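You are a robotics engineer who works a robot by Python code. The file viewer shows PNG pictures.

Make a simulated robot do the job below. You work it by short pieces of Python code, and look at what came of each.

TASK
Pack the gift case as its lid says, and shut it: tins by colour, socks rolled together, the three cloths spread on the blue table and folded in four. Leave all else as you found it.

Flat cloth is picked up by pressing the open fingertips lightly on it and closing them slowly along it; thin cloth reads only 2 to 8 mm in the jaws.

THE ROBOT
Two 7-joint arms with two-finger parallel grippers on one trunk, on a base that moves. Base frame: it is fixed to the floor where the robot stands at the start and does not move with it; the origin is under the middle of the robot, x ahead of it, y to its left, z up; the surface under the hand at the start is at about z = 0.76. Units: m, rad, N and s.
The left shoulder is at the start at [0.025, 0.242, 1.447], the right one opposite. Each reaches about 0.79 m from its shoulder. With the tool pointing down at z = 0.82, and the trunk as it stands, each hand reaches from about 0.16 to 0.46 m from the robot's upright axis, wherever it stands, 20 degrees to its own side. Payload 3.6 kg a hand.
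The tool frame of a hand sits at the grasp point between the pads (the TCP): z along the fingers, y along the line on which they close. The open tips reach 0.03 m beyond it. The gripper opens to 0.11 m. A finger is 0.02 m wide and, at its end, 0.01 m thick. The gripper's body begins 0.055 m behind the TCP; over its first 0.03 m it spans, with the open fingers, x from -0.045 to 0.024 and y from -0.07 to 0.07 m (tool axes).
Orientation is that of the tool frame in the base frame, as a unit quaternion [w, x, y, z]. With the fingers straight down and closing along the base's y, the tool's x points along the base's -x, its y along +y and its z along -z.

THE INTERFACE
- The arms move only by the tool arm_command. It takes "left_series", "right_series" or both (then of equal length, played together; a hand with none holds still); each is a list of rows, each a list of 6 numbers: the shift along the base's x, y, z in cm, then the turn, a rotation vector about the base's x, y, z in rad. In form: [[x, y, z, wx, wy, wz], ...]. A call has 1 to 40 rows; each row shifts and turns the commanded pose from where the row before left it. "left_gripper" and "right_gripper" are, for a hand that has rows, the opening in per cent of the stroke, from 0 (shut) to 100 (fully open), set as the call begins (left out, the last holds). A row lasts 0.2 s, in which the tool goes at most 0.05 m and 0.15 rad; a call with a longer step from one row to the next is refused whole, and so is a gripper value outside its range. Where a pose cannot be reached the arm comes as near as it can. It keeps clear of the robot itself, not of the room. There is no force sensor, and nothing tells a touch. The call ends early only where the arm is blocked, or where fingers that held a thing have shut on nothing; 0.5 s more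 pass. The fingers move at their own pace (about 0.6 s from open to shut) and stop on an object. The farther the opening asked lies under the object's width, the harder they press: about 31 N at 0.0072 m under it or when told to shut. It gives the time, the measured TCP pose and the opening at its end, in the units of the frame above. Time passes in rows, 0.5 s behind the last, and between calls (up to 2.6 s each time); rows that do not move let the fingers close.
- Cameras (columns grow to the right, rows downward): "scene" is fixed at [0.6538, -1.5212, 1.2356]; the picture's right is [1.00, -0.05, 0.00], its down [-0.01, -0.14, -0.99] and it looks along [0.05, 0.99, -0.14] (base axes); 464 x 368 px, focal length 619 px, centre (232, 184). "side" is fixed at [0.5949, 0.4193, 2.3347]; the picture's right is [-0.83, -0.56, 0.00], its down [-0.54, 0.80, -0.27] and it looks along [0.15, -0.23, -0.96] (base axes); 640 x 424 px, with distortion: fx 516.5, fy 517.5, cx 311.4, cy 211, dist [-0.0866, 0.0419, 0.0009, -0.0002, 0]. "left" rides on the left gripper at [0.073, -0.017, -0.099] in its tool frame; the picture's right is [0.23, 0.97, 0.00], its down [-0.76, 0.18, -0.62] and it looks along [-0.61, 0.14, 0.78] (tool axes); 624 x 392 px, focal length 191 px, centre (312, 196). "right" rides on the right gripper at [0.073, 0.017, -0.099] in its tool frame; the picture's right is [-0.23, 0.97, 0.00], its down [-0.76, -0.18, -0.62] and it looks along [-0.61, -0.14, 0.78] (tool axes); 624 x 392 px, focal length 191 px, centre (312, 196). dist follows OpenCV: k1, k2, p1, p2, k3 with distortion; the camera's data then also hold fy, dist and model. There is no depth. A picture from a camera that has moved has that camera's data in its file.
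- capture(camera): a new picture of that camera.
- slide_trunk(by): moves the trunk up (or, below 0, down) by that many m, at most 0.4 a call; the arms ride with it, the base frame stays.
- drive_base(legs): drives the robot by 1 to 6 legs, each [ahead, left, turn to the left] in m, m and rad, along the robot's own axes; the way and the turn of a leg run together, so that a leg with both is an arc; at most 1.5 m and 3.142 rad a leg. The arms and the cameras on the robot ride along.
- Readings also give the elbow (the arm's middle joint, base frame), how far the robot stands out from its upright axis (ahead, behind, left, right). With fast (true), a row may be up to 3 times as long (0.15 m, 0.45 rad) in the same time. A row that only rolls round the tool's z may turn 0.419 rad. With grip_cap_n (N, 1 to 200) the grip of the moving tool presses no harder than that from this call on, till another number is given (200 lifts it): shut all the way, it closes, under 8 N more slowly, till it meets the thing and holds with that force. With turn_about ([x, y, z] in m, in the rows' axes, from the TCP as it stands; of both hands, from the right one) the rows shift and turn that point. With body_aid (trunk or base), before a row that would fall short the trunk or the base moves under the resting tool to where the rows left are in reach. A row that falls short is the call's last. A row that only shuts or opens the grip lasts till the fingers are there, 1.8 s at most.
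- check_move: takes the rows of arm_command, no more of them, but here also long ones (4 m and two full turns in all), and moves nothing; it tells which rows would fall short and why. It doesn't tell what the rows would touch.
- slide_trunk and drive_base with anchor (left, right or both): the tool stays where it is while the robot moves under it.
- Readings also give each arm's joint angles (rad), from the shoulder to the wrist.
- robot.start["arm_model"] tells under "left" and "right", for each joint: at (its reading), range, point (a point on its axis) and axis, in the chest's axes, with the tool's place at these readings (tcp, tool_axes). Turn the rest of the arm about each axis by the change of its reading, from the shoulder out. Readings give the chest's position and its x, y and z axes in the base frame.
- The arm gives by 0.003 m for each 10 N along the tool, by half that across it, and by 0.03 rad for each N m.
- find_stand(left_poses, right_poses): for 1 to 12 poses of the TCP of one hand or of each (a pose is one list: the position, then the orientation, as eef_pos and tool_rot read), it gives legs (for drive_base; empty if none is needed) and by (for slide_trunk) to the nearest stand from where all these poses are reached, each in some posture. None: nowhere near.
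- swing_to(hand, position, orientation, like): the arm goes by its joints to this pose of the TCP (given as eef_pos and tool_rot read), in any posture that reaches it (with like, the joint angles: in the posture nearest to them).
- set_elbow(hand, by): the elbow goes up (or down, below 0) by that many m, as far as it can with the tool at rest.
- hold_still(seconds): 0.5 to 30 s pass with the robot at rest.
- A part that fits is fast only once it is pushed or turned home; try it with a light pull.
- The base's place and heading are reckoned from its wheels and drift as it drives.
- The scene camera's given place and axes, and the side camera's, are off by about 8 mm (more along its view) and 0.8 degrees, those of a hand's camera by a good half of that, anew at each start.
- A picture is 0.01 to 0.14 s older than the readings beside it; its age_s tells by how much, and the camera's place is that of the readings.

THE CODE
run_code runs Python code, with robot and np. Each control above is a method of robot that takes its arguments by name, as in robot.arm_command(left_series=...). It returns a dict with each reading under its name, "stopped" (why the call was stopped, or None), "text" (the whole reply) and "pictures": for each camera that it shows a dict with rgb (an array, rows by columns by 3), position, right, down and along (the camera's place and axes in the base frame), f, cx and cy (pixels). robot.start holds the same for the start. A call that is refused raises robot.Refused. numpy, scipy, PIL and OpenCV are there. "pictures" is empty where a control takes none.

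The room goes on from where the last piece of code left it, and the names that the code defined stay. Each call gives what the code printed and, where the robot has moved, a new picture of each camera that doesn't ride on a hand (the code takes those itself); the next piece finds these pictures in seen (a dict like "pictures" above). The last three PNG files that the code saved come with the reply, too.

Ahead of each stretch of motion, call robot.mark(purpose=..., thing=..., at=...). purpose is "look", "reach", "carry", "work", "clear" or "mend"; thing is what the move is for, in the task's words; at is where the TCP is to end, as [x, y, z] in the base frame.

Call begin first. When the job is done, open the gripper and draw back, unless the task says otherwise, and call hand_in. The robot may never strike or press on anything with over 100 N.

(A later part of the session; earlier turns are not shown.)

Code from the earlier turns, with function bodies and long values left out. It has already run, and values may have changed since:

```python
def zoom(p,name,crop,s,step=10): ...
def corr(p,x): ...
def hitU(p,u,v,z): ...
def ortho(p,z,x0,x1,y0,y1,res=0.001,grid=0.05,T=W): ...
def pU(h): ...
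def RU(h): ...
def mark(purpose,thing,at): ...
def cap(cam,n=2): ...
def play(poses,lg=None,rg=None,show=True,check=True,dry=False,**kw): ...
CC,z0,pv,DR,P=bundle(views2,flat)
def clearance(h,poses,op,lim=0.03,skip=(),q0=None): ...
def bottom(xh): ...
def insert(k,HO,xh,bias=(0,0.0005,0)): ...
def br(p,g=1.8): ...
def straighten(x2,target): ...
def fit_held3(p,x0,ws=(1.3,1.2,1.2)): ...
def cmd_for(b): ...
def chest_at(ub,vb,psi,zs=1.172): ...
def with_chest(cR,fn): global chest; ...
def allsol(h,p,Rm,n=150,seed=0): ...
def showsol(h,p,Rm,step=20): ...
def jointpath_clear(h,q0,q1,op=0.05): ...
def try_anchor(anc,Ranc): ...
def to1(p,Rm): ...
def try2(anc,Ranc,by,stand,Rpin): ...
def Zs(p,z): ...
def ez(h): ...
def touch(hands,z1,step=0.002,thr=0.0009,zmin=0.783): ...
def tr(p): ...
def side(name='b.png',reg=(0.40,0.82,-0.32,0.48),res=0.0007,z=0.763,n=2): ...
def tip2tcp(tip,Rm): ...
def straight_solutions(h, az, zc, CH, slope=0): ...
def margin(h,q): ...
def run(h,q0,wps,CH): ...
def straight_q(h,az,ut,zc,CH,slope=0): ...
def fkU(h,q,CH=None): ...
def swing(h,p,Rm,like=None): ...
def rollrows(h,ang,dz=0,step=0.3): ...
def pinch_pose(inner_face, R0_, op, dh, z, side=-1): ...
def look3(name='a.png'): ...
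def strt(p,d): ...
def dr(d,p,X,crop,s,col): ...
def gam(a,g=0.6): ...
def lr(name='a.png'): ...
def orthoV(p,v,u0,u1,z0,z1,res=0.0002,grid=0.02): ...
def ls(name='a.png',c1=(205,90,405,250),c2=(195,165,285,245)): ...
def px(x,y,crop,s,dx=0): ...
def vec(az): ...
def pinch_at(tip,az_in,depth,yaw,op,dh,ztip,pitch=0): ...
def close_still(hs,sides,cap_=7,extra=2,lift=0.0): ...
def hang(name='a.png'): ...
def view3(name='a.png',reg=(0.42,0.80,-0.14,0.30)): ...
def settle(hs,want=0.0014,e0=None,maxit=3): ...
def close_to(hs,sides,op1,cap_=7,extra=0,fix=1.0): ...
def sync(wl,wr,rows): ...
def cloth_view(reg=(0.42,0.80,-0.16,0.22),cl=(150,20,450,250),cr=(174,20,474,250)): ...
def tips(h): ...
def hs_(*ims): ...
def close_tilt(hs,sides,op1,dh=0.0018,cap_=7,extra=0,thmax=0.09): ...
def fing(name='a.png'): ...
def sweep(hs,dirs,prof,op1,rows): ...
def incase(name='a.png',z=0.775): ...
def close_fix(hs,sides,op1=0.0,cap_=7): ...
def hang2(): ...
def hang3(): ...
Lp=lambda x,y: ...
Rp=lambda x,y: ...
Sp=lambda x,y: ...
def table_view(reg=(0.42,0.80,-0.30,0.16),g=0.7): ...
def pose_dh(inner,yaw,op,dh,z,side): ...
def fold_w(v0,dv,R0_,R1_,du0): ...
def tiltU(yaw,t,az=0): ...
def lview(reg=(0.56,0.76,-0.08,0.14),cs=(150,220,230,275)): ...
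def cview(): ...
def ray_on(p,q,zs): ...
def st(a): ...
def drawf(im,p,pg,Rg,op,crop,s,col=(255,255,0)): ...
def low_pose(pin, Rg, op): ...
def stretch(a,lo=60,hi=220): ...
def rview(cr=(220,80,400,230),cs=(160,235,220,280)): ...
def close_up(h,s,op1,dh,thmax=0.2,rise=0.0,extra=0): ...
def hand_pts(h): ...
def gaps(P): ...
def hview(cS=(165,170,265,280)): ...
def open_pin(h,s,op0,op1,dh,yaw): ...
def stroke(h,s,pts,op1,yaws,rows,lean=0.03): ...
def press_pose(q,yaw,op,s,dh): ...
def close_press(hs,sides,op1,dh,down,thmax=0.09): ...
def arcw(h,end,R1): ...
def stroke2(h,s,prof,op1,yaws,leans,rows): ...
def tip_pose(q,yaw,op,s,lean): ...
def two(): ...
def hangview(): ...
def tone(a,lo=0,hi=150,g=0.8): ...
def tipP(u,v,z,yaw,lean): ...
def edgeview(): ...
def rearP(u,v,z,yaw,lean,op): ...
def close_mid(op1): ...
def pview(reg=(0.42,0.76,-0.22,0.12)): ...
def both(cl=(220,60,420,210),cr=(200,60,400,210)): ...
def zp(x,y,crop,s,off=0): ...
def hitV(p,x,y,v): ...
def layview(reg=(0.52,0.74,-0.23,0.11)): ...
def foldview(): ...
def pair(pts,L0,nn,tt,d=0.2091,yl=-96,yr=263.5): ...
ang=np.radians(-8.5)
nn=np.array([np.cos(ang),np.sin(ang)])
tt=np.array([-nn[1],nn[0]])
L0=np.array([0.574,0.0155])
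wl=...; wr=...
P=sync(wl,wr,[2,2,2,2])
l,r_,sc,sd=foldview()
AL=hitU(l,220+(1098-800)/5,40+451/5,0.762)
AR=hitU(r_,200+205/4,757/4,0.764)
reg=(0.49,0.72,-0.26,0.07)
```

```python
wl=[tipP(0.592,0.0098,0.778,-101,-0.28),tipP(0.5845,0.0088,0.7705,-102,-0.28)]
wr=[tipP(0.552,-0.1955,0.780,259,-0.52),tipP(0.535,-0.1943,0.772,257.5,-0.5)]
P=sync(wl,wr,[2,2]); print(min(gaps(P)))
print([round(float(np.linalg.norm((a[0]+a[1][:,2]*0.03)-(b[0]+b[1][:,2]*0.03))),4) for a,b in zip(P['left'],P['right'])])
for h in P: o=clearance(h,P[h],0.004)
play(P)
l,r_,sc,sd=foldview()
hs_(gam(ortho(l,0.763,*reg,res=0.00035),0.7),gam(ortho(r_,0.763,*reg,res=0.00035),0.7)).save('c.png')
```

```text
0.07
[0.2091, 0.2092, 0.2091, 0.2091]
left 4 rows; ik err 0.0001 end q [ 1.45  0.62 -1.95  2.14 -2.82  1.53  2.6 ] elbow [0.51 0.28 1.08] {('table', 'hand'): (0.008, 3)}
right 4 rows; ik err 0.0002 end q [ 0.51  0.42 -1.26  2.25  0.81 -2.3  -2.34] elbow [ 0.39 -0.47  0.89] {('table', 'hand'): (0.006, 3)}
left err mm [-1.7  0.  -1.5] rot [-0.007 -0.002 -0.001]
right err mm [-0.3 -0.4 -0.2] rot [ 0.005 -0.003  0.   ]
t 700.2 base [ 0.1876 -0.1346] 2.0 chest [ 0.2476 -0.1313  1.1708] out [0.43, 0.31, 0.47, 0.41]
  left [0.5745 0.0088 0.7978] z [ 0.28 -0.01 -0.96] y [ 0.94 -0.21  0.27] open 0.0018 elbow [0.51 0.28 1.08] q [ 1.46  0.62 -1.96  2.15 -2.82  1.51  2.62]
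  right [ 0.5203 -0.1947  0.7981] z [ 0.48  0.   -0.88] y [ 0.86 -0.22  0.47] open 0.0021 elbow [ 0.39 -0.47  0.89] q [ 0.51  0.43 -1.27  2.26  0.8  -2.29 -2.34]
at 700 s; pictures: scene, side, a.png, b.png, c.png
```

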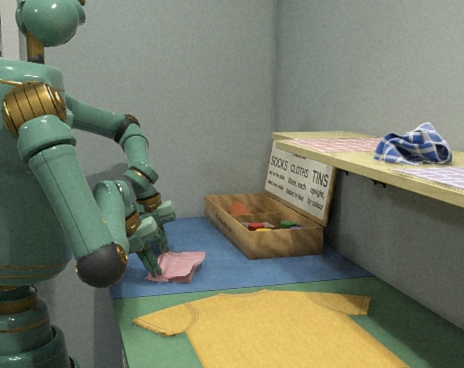

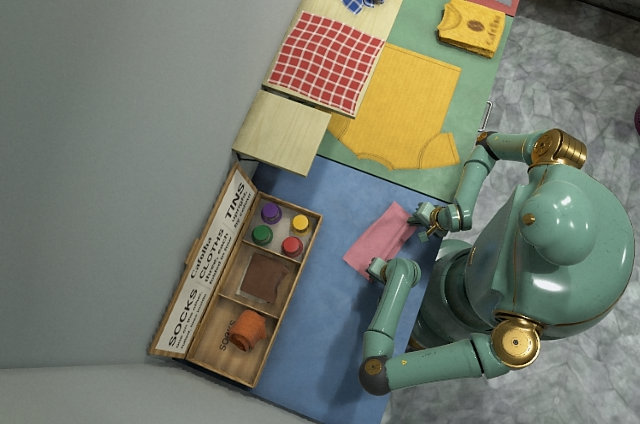

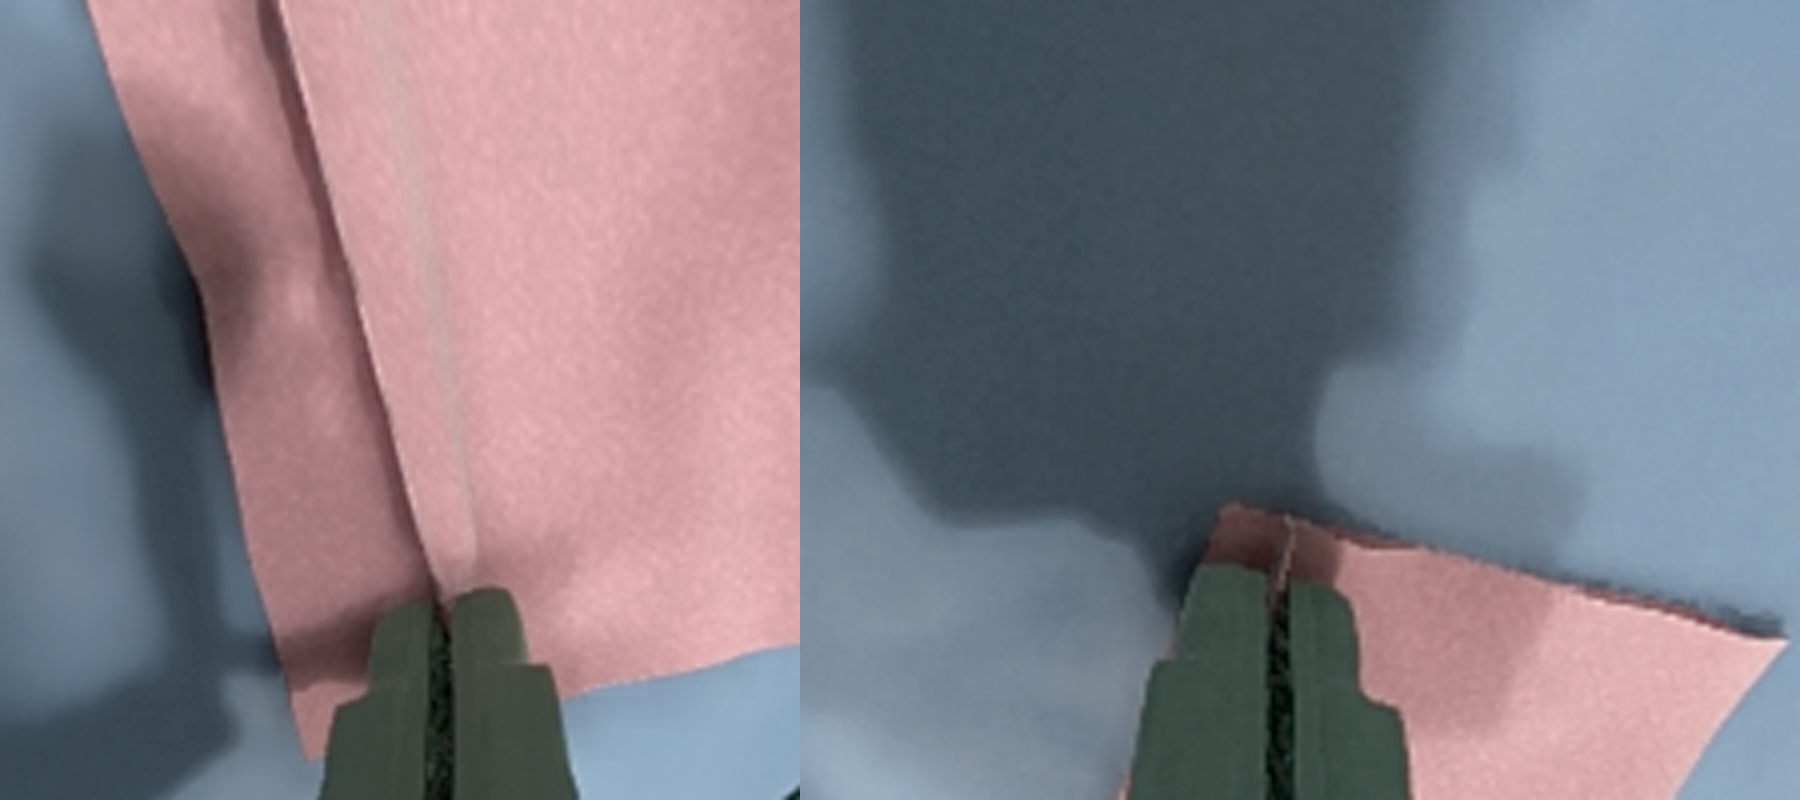

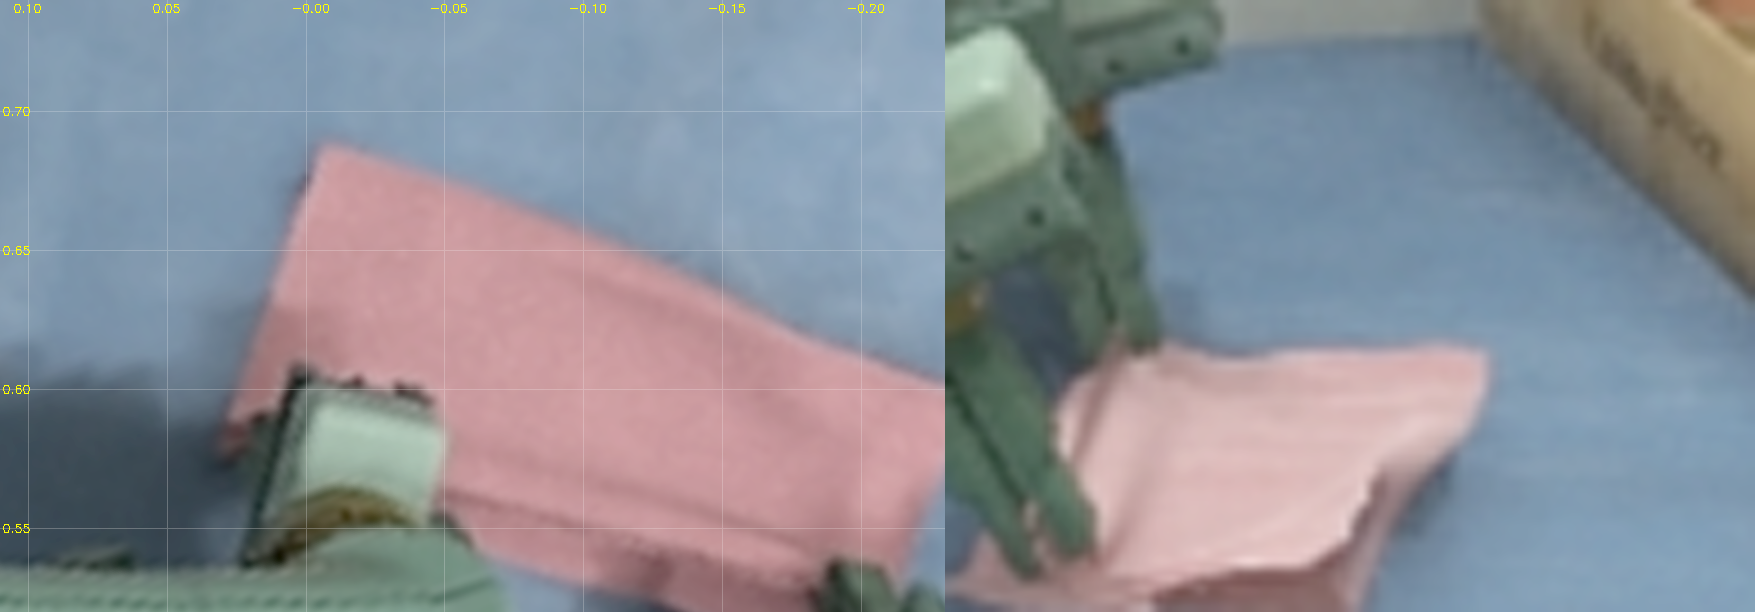

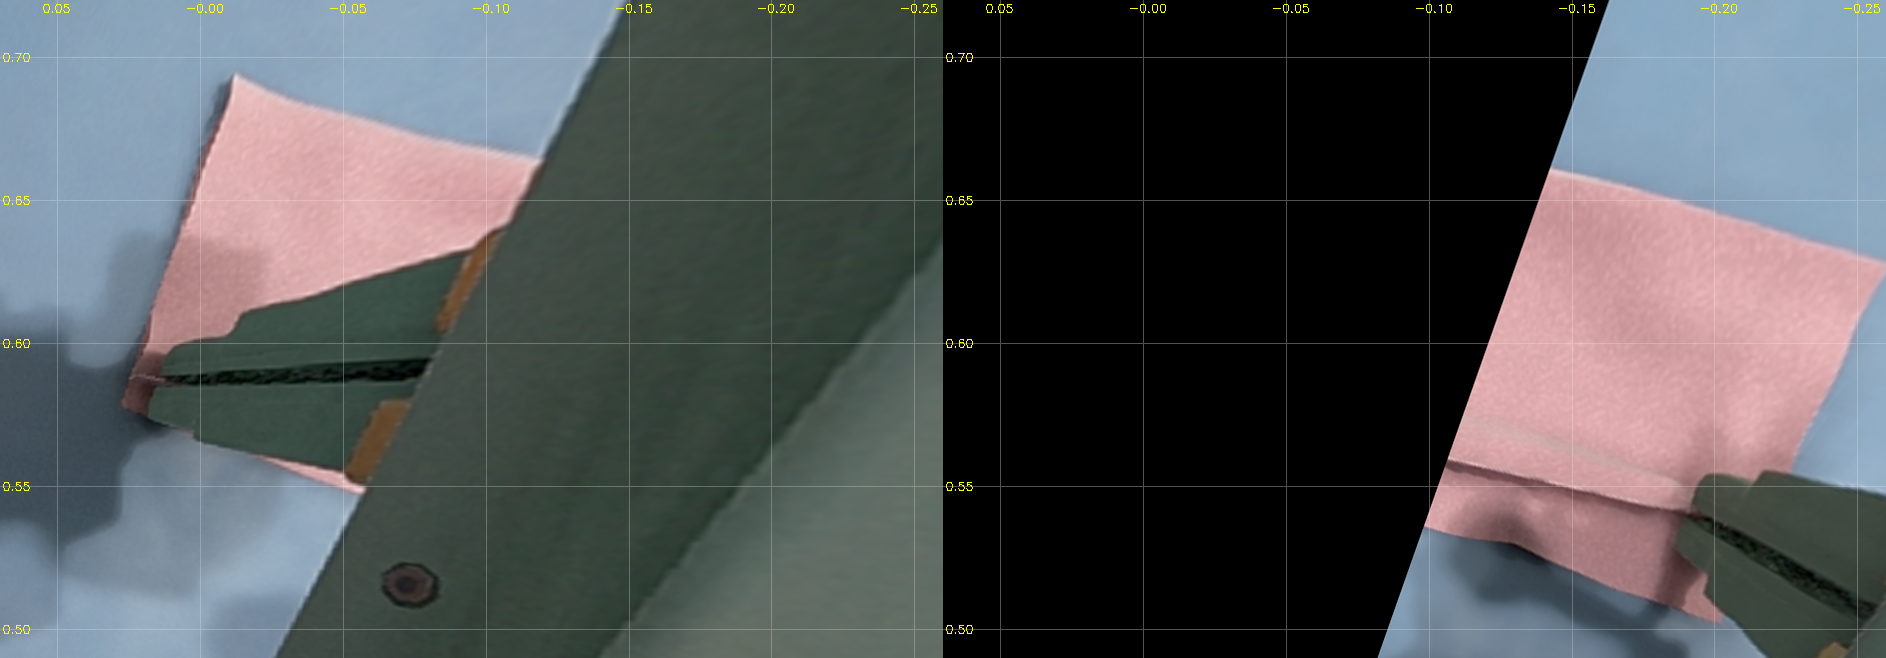

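```python
sc=corr(cap('scene',14),CC['scene']); sd=corr(cap('side',8),CC['side'])
tone(zoom(sc,None,(140,248,212,290),26),30,215,0.9).save('a.png')
reg=(0.47,0.72,-0.29,0.07)
hs_(tone(ortho(sd,0.765,*reg,res=0.00038),60,220,1.0),gam(ortho(r_,0.763,*reg,res=0.00038),0.7)).save('b.png')
```

```text
Traceback (most recent call last):
  File "code341", line 2, in <module>
    tone(zoom(sc,None,(140,248,212,290),26),30,215,0.9).save('a.png')
    ^^^^^^^^^^^^^^^^^^^^^^^^^^^^^^^^^^^^^^^^^^^^^^^^^^^^^^^^
AttributeError: 'numpy.ndarray' object has no attribute 'save'. Did you mean: 'ravel'?
at 700 s; pictures: none, as the robot has not moved
```

```python
hs_(tone(zoom(sc,None,(140,248,212,290),26),30,215,0.9)).save('a.png')
reg=(0.47,0.72,-0.29,0.07)
hs_(tone(ortho(sd,0.765,*reg,res=0.00038),60,220,1.0),gam(ortho(r_,0.763,*reg,res=0.00038),0.7)).save('b.png')
```

```text
at 700 s; pictures: a.png, b.png
```

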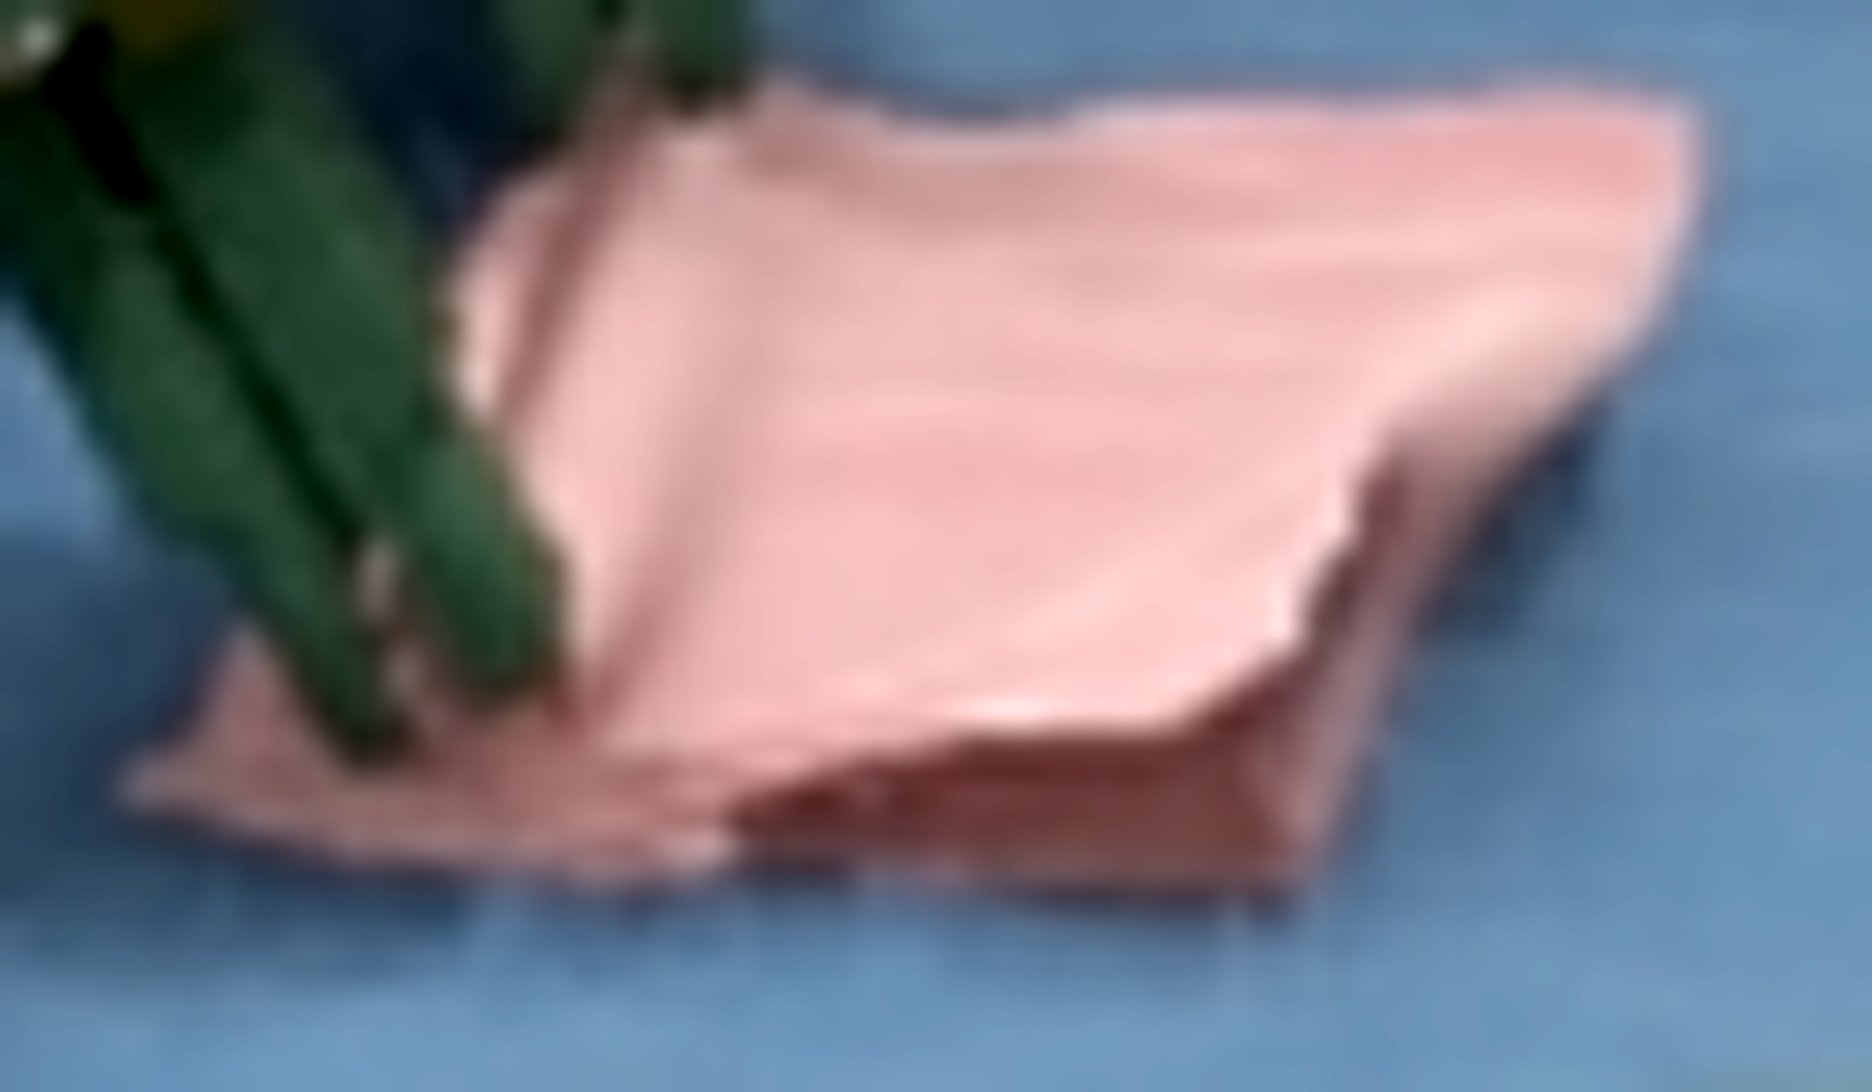

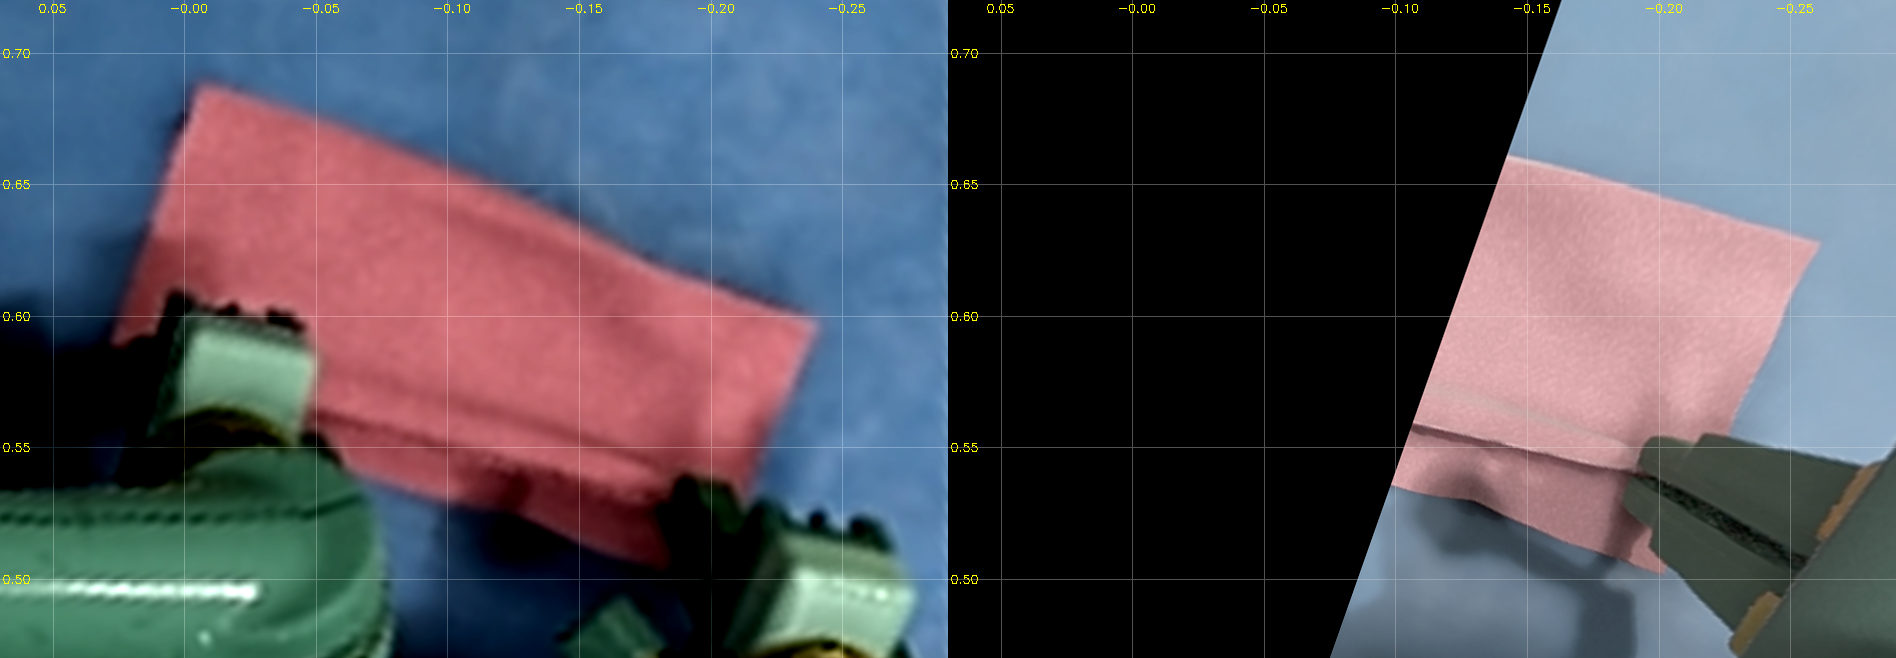

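```python
def pr(Lp,Rdir,hL,hR,tl,tr,yl,yr,d=0.2091):
    Lp=np.array(Lp); Rdir=np.array(Rdir)-Lp; Rp=Lp+Rdir/np.linalg.norm(Rdir)*np.sqrt(d*d-(hL-hR)**2)
    return tipP(*Lp,0.76+hL,yl,-tl),tipP(*Rp,0.76+hR,yr,-tr)
w=[pr((0.606,-0.002),(0.552,-0.205),0.062,0.066,0.22,0.38,-103,256),
   pr((0.648,-0.017),(0.594,-0.222),0.101,0.117,0.12,0.22,-104,256),
   pr((0.688,-0.029),(0.640,-0.2335),0.112,0.133,0.04,0.1,-103,257)]
P=sync([a for a,b in w],[b for a,b in w],[2,2,2]); print(min(gaps(P)))
for h in P: o=clearance(h,P[h],0.004)
mark('mend','pink cloth',w[-1][1][0])
play(P)
def v3(reg=(0.48,0.74,-0.29,0.07)):
    l=corr(cap('left',3),CC['left']); r_=corr(cap('right',3),CC['right']); sc=corr(cap('scene',8),CC['scene']); sd=corr(cap('side',4),CC['side'])
    hs_(gam(ortho(l,0.763,*reg,res=0.00038),0.7),gam(ortho(r_,0.763,*reg,res=0.00038),0.7)).save('a.png')
    hs_(gam(ortho(sd,0.763,*reg,res=0.00038),0.7),gam(zoom(sc,None,(138,212,228,288),9),0.7)).save('b.png'); return l,r_,sc,sd
l,r_,sc,sd=v3()
```

```text
0.064
left 6 rows; ik err 0.0 end q [ 1.69  0.42 -1.76  1.65 -2.15  1.62  2.07] elbow [0.55 0.22 1.15] {}
right 6 rows; ik err 0.0 end q [ 1.    0.41 -0.89  1.99  2.17 -2.82 -2.05] elbow [ 0.51 -0.47  0.98] {}
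left err mm [-0.9  0.6 -1. ] rot [-0.009 -0.001  0.   ]
right err mm [-0.3  0.2  0.6] rot [ 0.005 -0.001  0.004]
t 701.9 base [ 0.1876 -0.1346] 2.0 chest [ 0.2476 -0.1314  1.171 ] out [0.56, 0.31, 0.41, 0.44]
  left [ 0.6859 -0.0284  0.901 ] z [ 0.04 -0.01 -1.  ] y [ 0.97 -0.22  0.04] open 0.0018 elbow [0.55 0.23 1.15] q [ 1.68  0.44 -1.74  1.66 -2.16  1.63  2.07]
  right [ 0.6371 -0.2313  0.9235] z [ 0.1   0.01 -0.99] y [ 0.97 -0.22  0.1 ] open 0.0021 elbow [ 0.52 -0.49  1.02] q [ 1.14  0.5  -1.05  2.    2.01 -2.47 -2.24]
at 703 s; pictures: scene, side, a.png, b.png
```

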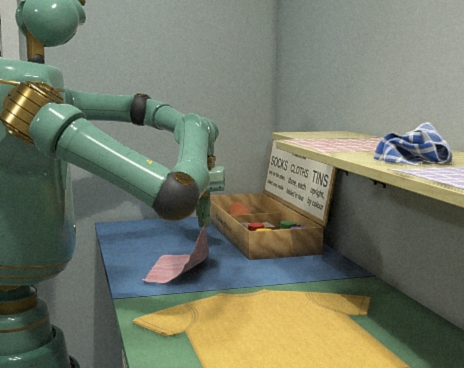

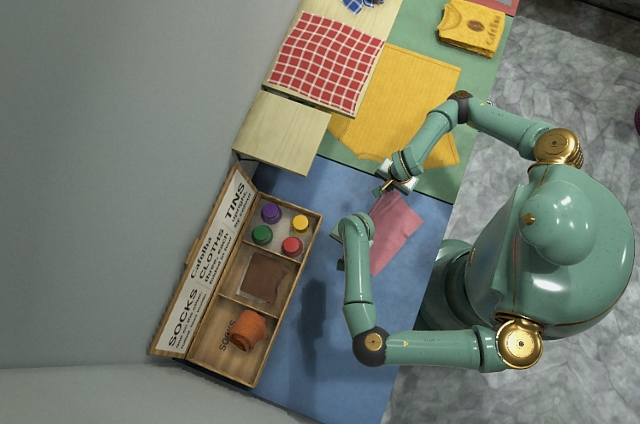

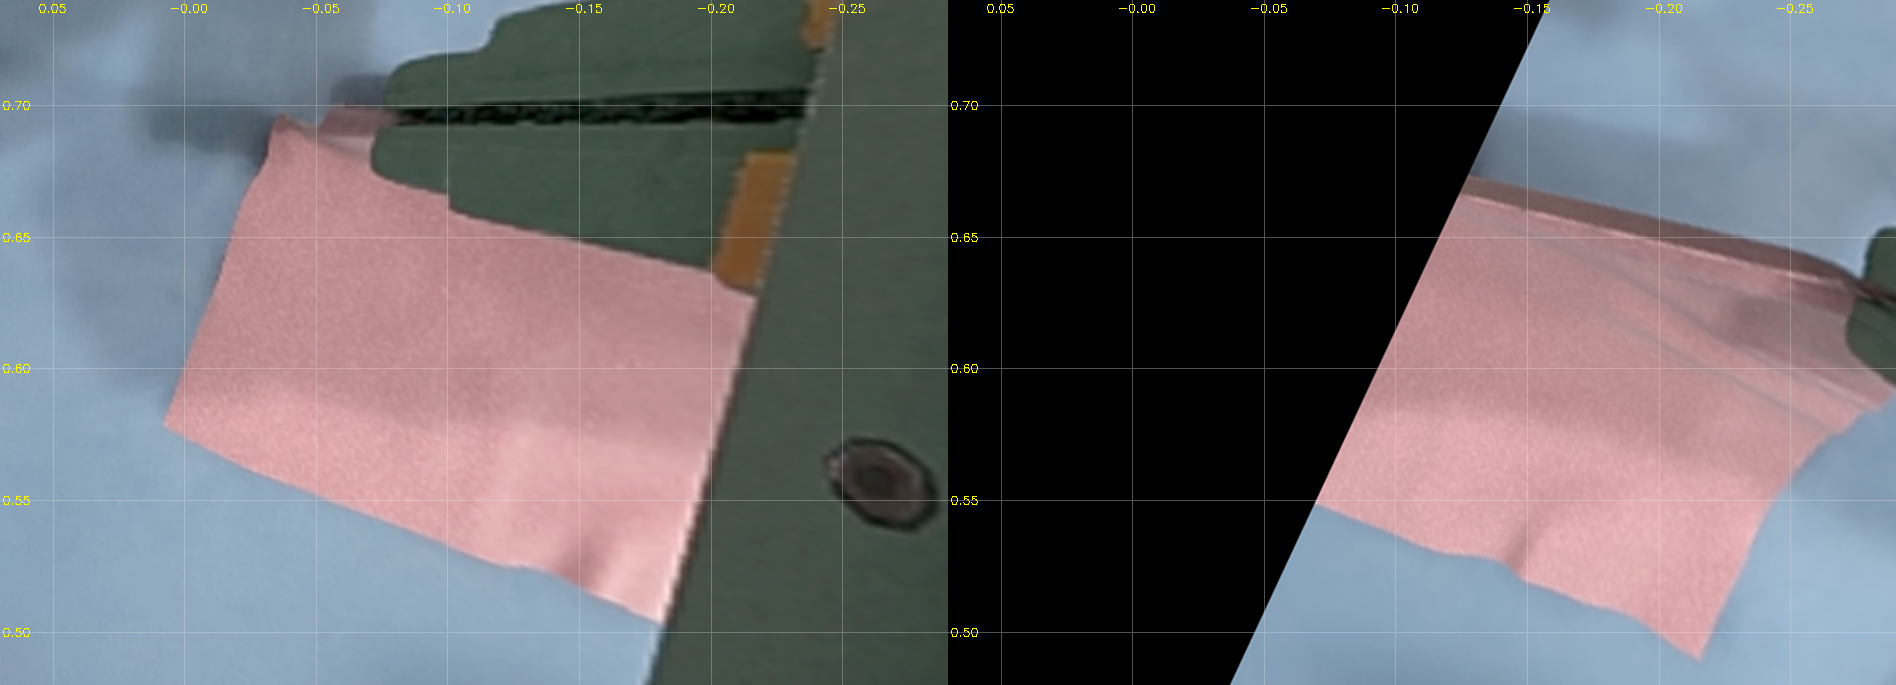

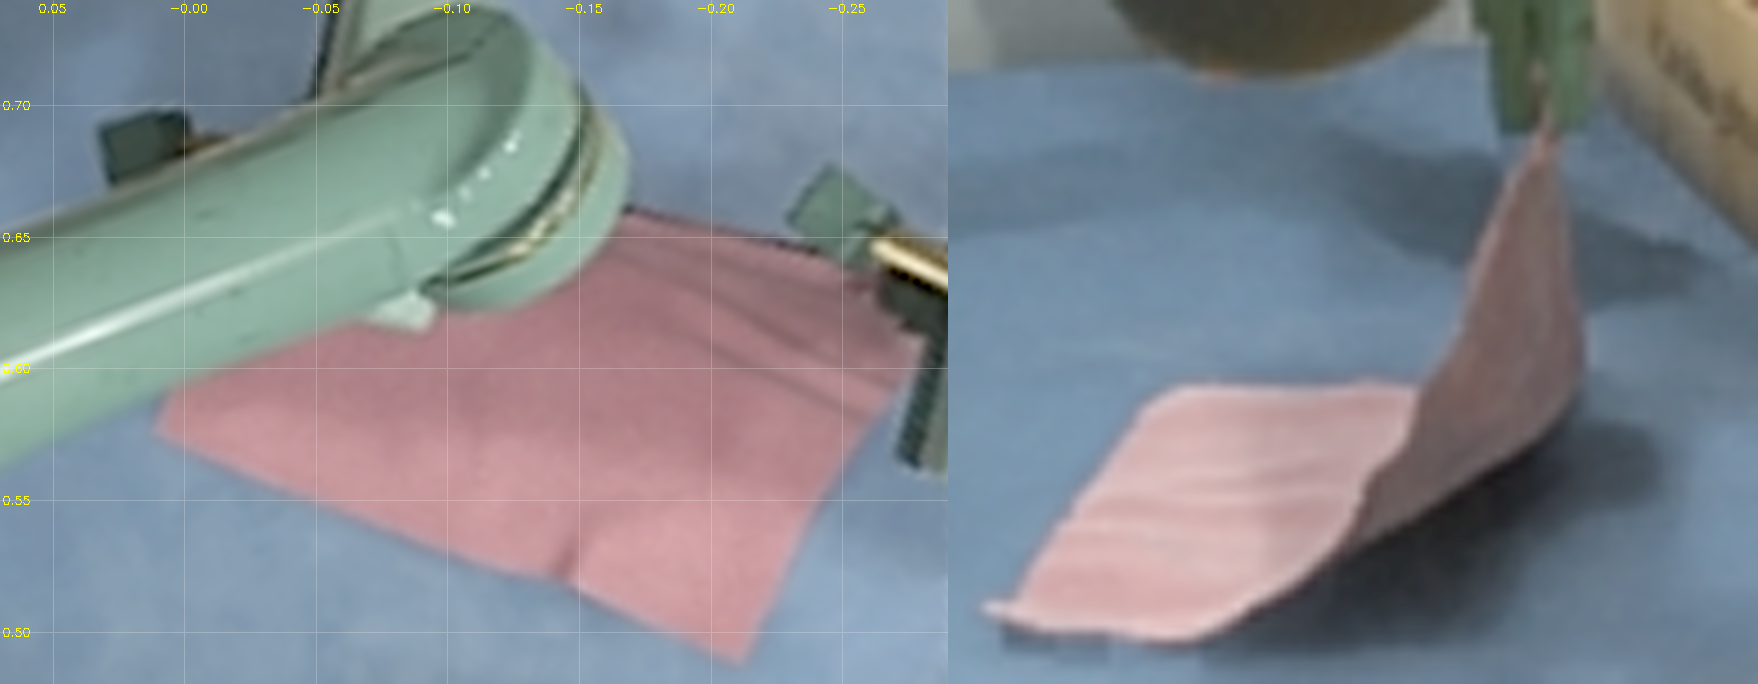

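```python
ang=np.radians(-21.5); nn=np.array([np.cos(ang),np.sin(ang)]); tt=np.array([-nn[1],nn[0]]); L0=np.array([0.571,-0.0115])
wl,wr=pair([(0.134,0.093,0.04,0.1)],L0,nn,tt,yl=-111.5,yr=249)
P=sync(wl,wr,[4]); print(min(gaps(P)),wl[0][0],wr[0][0])
print([round(float(np.linalg.norm((a[0]+a[1][:,2]*0.03)-(b[0]+b[1][:,2]*0.03))),4) for a,b in zip(P['left'],P['right'])])
for h in P: o=clearance(h,P[h],0.004)
mark('work','pink cloth',wr[-1][0])
play(P)
l,r_,sc,sd=v3((0.47,0.73,-0.30,0.06))
```

```text
0.065 [ 0.6945 -0.0606  0.883 ] [ 0.616  -0.2552  0.8829]
[0.2085, 0.2083, 0.2085, 0.2091]
left 4 rows; ik err 0.0002 end q [ 1.65  0.32 -1.77  1.54 -2.15  1.59  1.94] elbow [0.56 0.19 1.14] {}
right 4 rows; ik err 0.0 end q [ 0.98  0.57 -1.02  2.08  1.85 -2.4  -2.19] elbow [ 0.49 -0.51  0.99] {}
left err mm [-0.6  1.3 -1.6] rot [-0.008  0.004 -0.001]
right err mm [ 0.2 -0.3 -0.5] rot [ 0.007 -0.005 -0.001]
t 703.9 base [ 0.1876 -0.1346] 2.0 chest [ 0.2477 -0.1314  1.171 ] out [0.57, 0.31, 0.38, 0.46]
  left [ 0.6939 -0.0593  0.8814] z [ 0.04 -0.01 -1.  ] y [ 0.93 -0.37  0.04] open 0.0018 elbow [0.56 0.19 1.14] q [ 1.65  0.32 -1.76  1.55 -2.15  1.59  1.94]
  right [ 0.6162 -0.2554  0.8824] z [ 0.11  0.01 -0.99] y [ 0.93 -0.36  0.1 ] open 0.0021 elbow [ 0.49 -0.51  0.99] q [ 0.98  0.58 -1.03  2.08  1.84 -2.38 -2.2 ]
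at 704 s; pictures: scene, side, a.png, b.png
```

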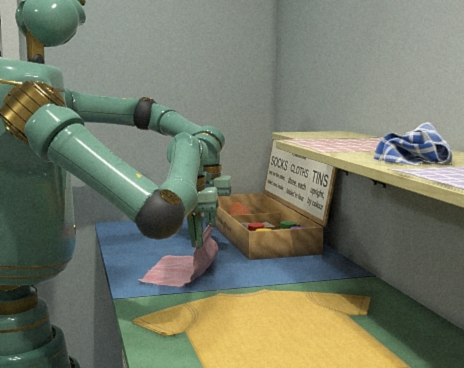

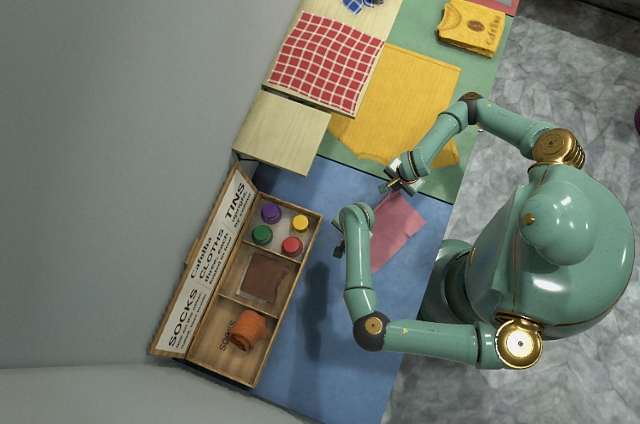

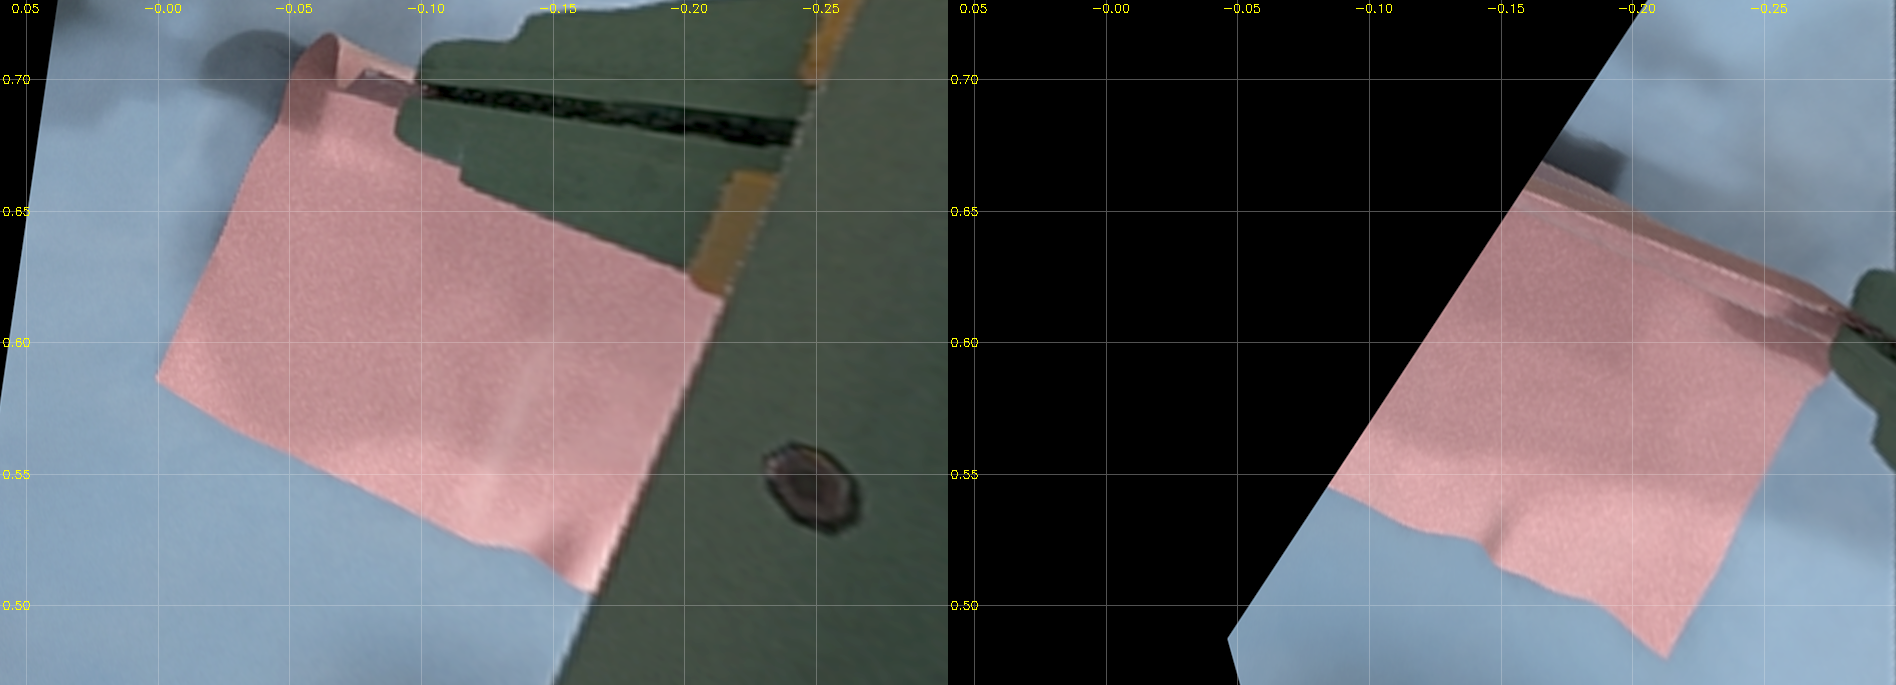

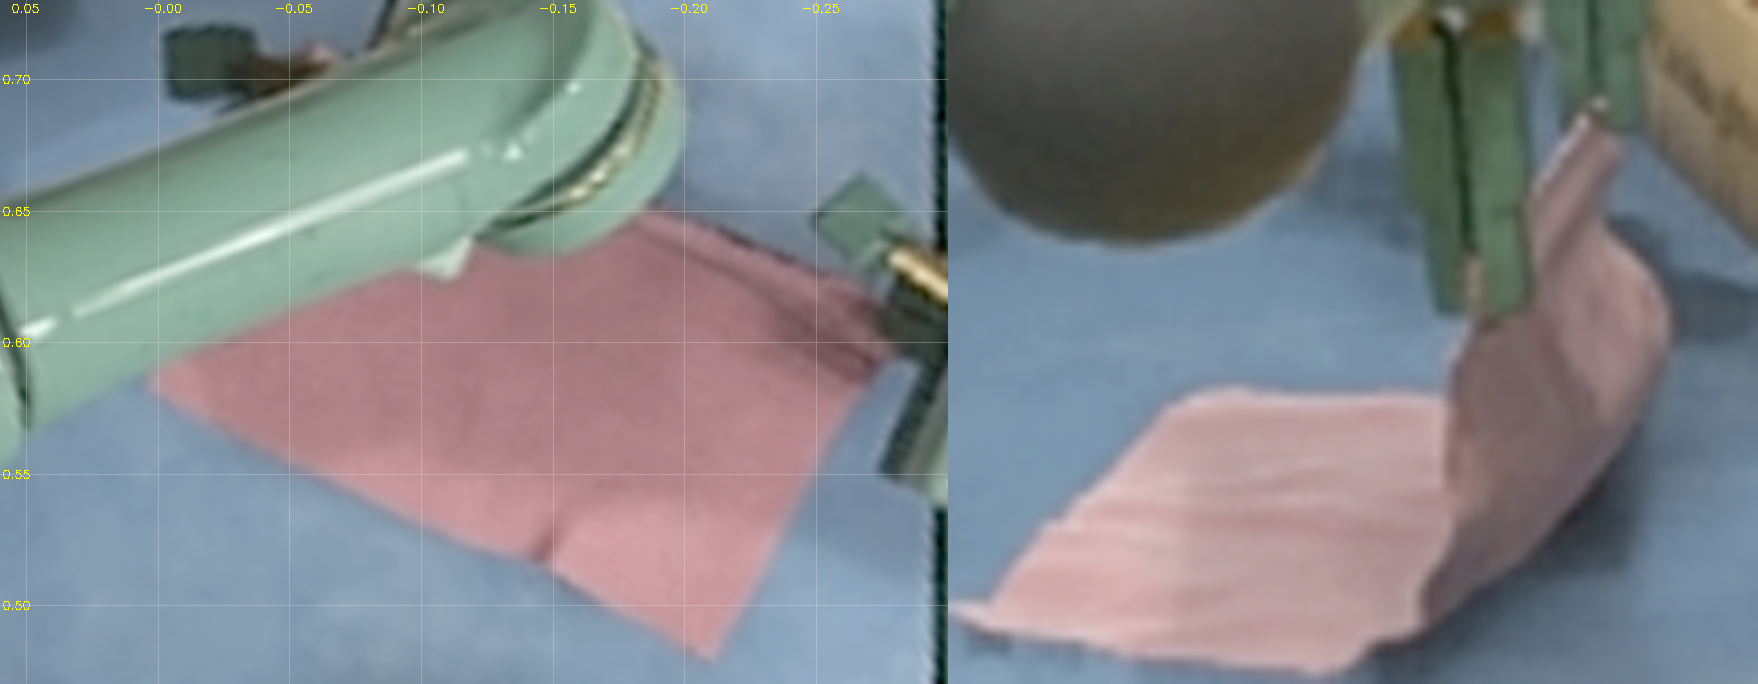

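```python
Ls=np.array([0.6957,-0.0606]); Le=np.array([0.588,-0.0245])
def at(f,hL,hR,tl,tr,a=-21.5):
    Lp=Ls+(Le-Ls)*f; t_=np.array([-np.sin(np.radians(a)),np.cos(np.radians(a))])
    return pr(Lp,Lp-t_,hL,hR,tl,tr,-90+a,270+a)
w=[at(0.28,0.087,0.090,0.12,0.17),at(0.52,0.071,0.076,0.2,0.25)]
P=sync([a for a,b in w],[b for a,b in w],[2,2]); print(min(gaps(P)))
for h in P: o=clearance(h,P[h],0.004)
play(P)
l,r_,sc,sd=v3((0.45,0.72,-0.30,0.06))
```

```text
0.065
left 4 rows; ik err 0.0 end q [ 1.62  0.45 -1.84  1.93 -2.45  1.54  2.28] elbow [0.54 0.23 1.13] {}
right 4 rows; ik err 0.0 end q [ 0.89  0.57 -1.18  2.32  1.62 -2.43 -1.97] elbow [ 0.47 -0.51  0.97] {}
left err mm [-0.3  0.4 -0.9] rot [-0.003  0.003 -0.002]
right err mm [-0.3 -0.6 -0.1] rot [ 0.01   0.001 -0.001]
t 705.4 base [ 0.1876 -0.1346] 2.0 chest [ 0.2477 -0.1317  1.171 ] out [0.5, 0.31, 0.42, 0.46]
  left [ 0.6334 -0.0415  0.8595] z [ 0.2  -0.   -0.98] y [ 0.91 -0.37  0.18] open 0.0018 elbow [0.54 0.23 1.13] q [ 1.61  0.46 -1.84  1.93 -2.45  1.54  2.28]
  right [ 0.5553 -0.2369  0.865 ] z [ 0.25  0.01 -0.97] y [ 0.9  -0.37  0.23] open 0.0021 elbow [ 0.47 -0.51  0.97] q [ 0.87  0.57 -1.16  2.32  1.61 -2.43 -1.98]
at 705 s; pictures: scene, side, a.png, b.png
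```

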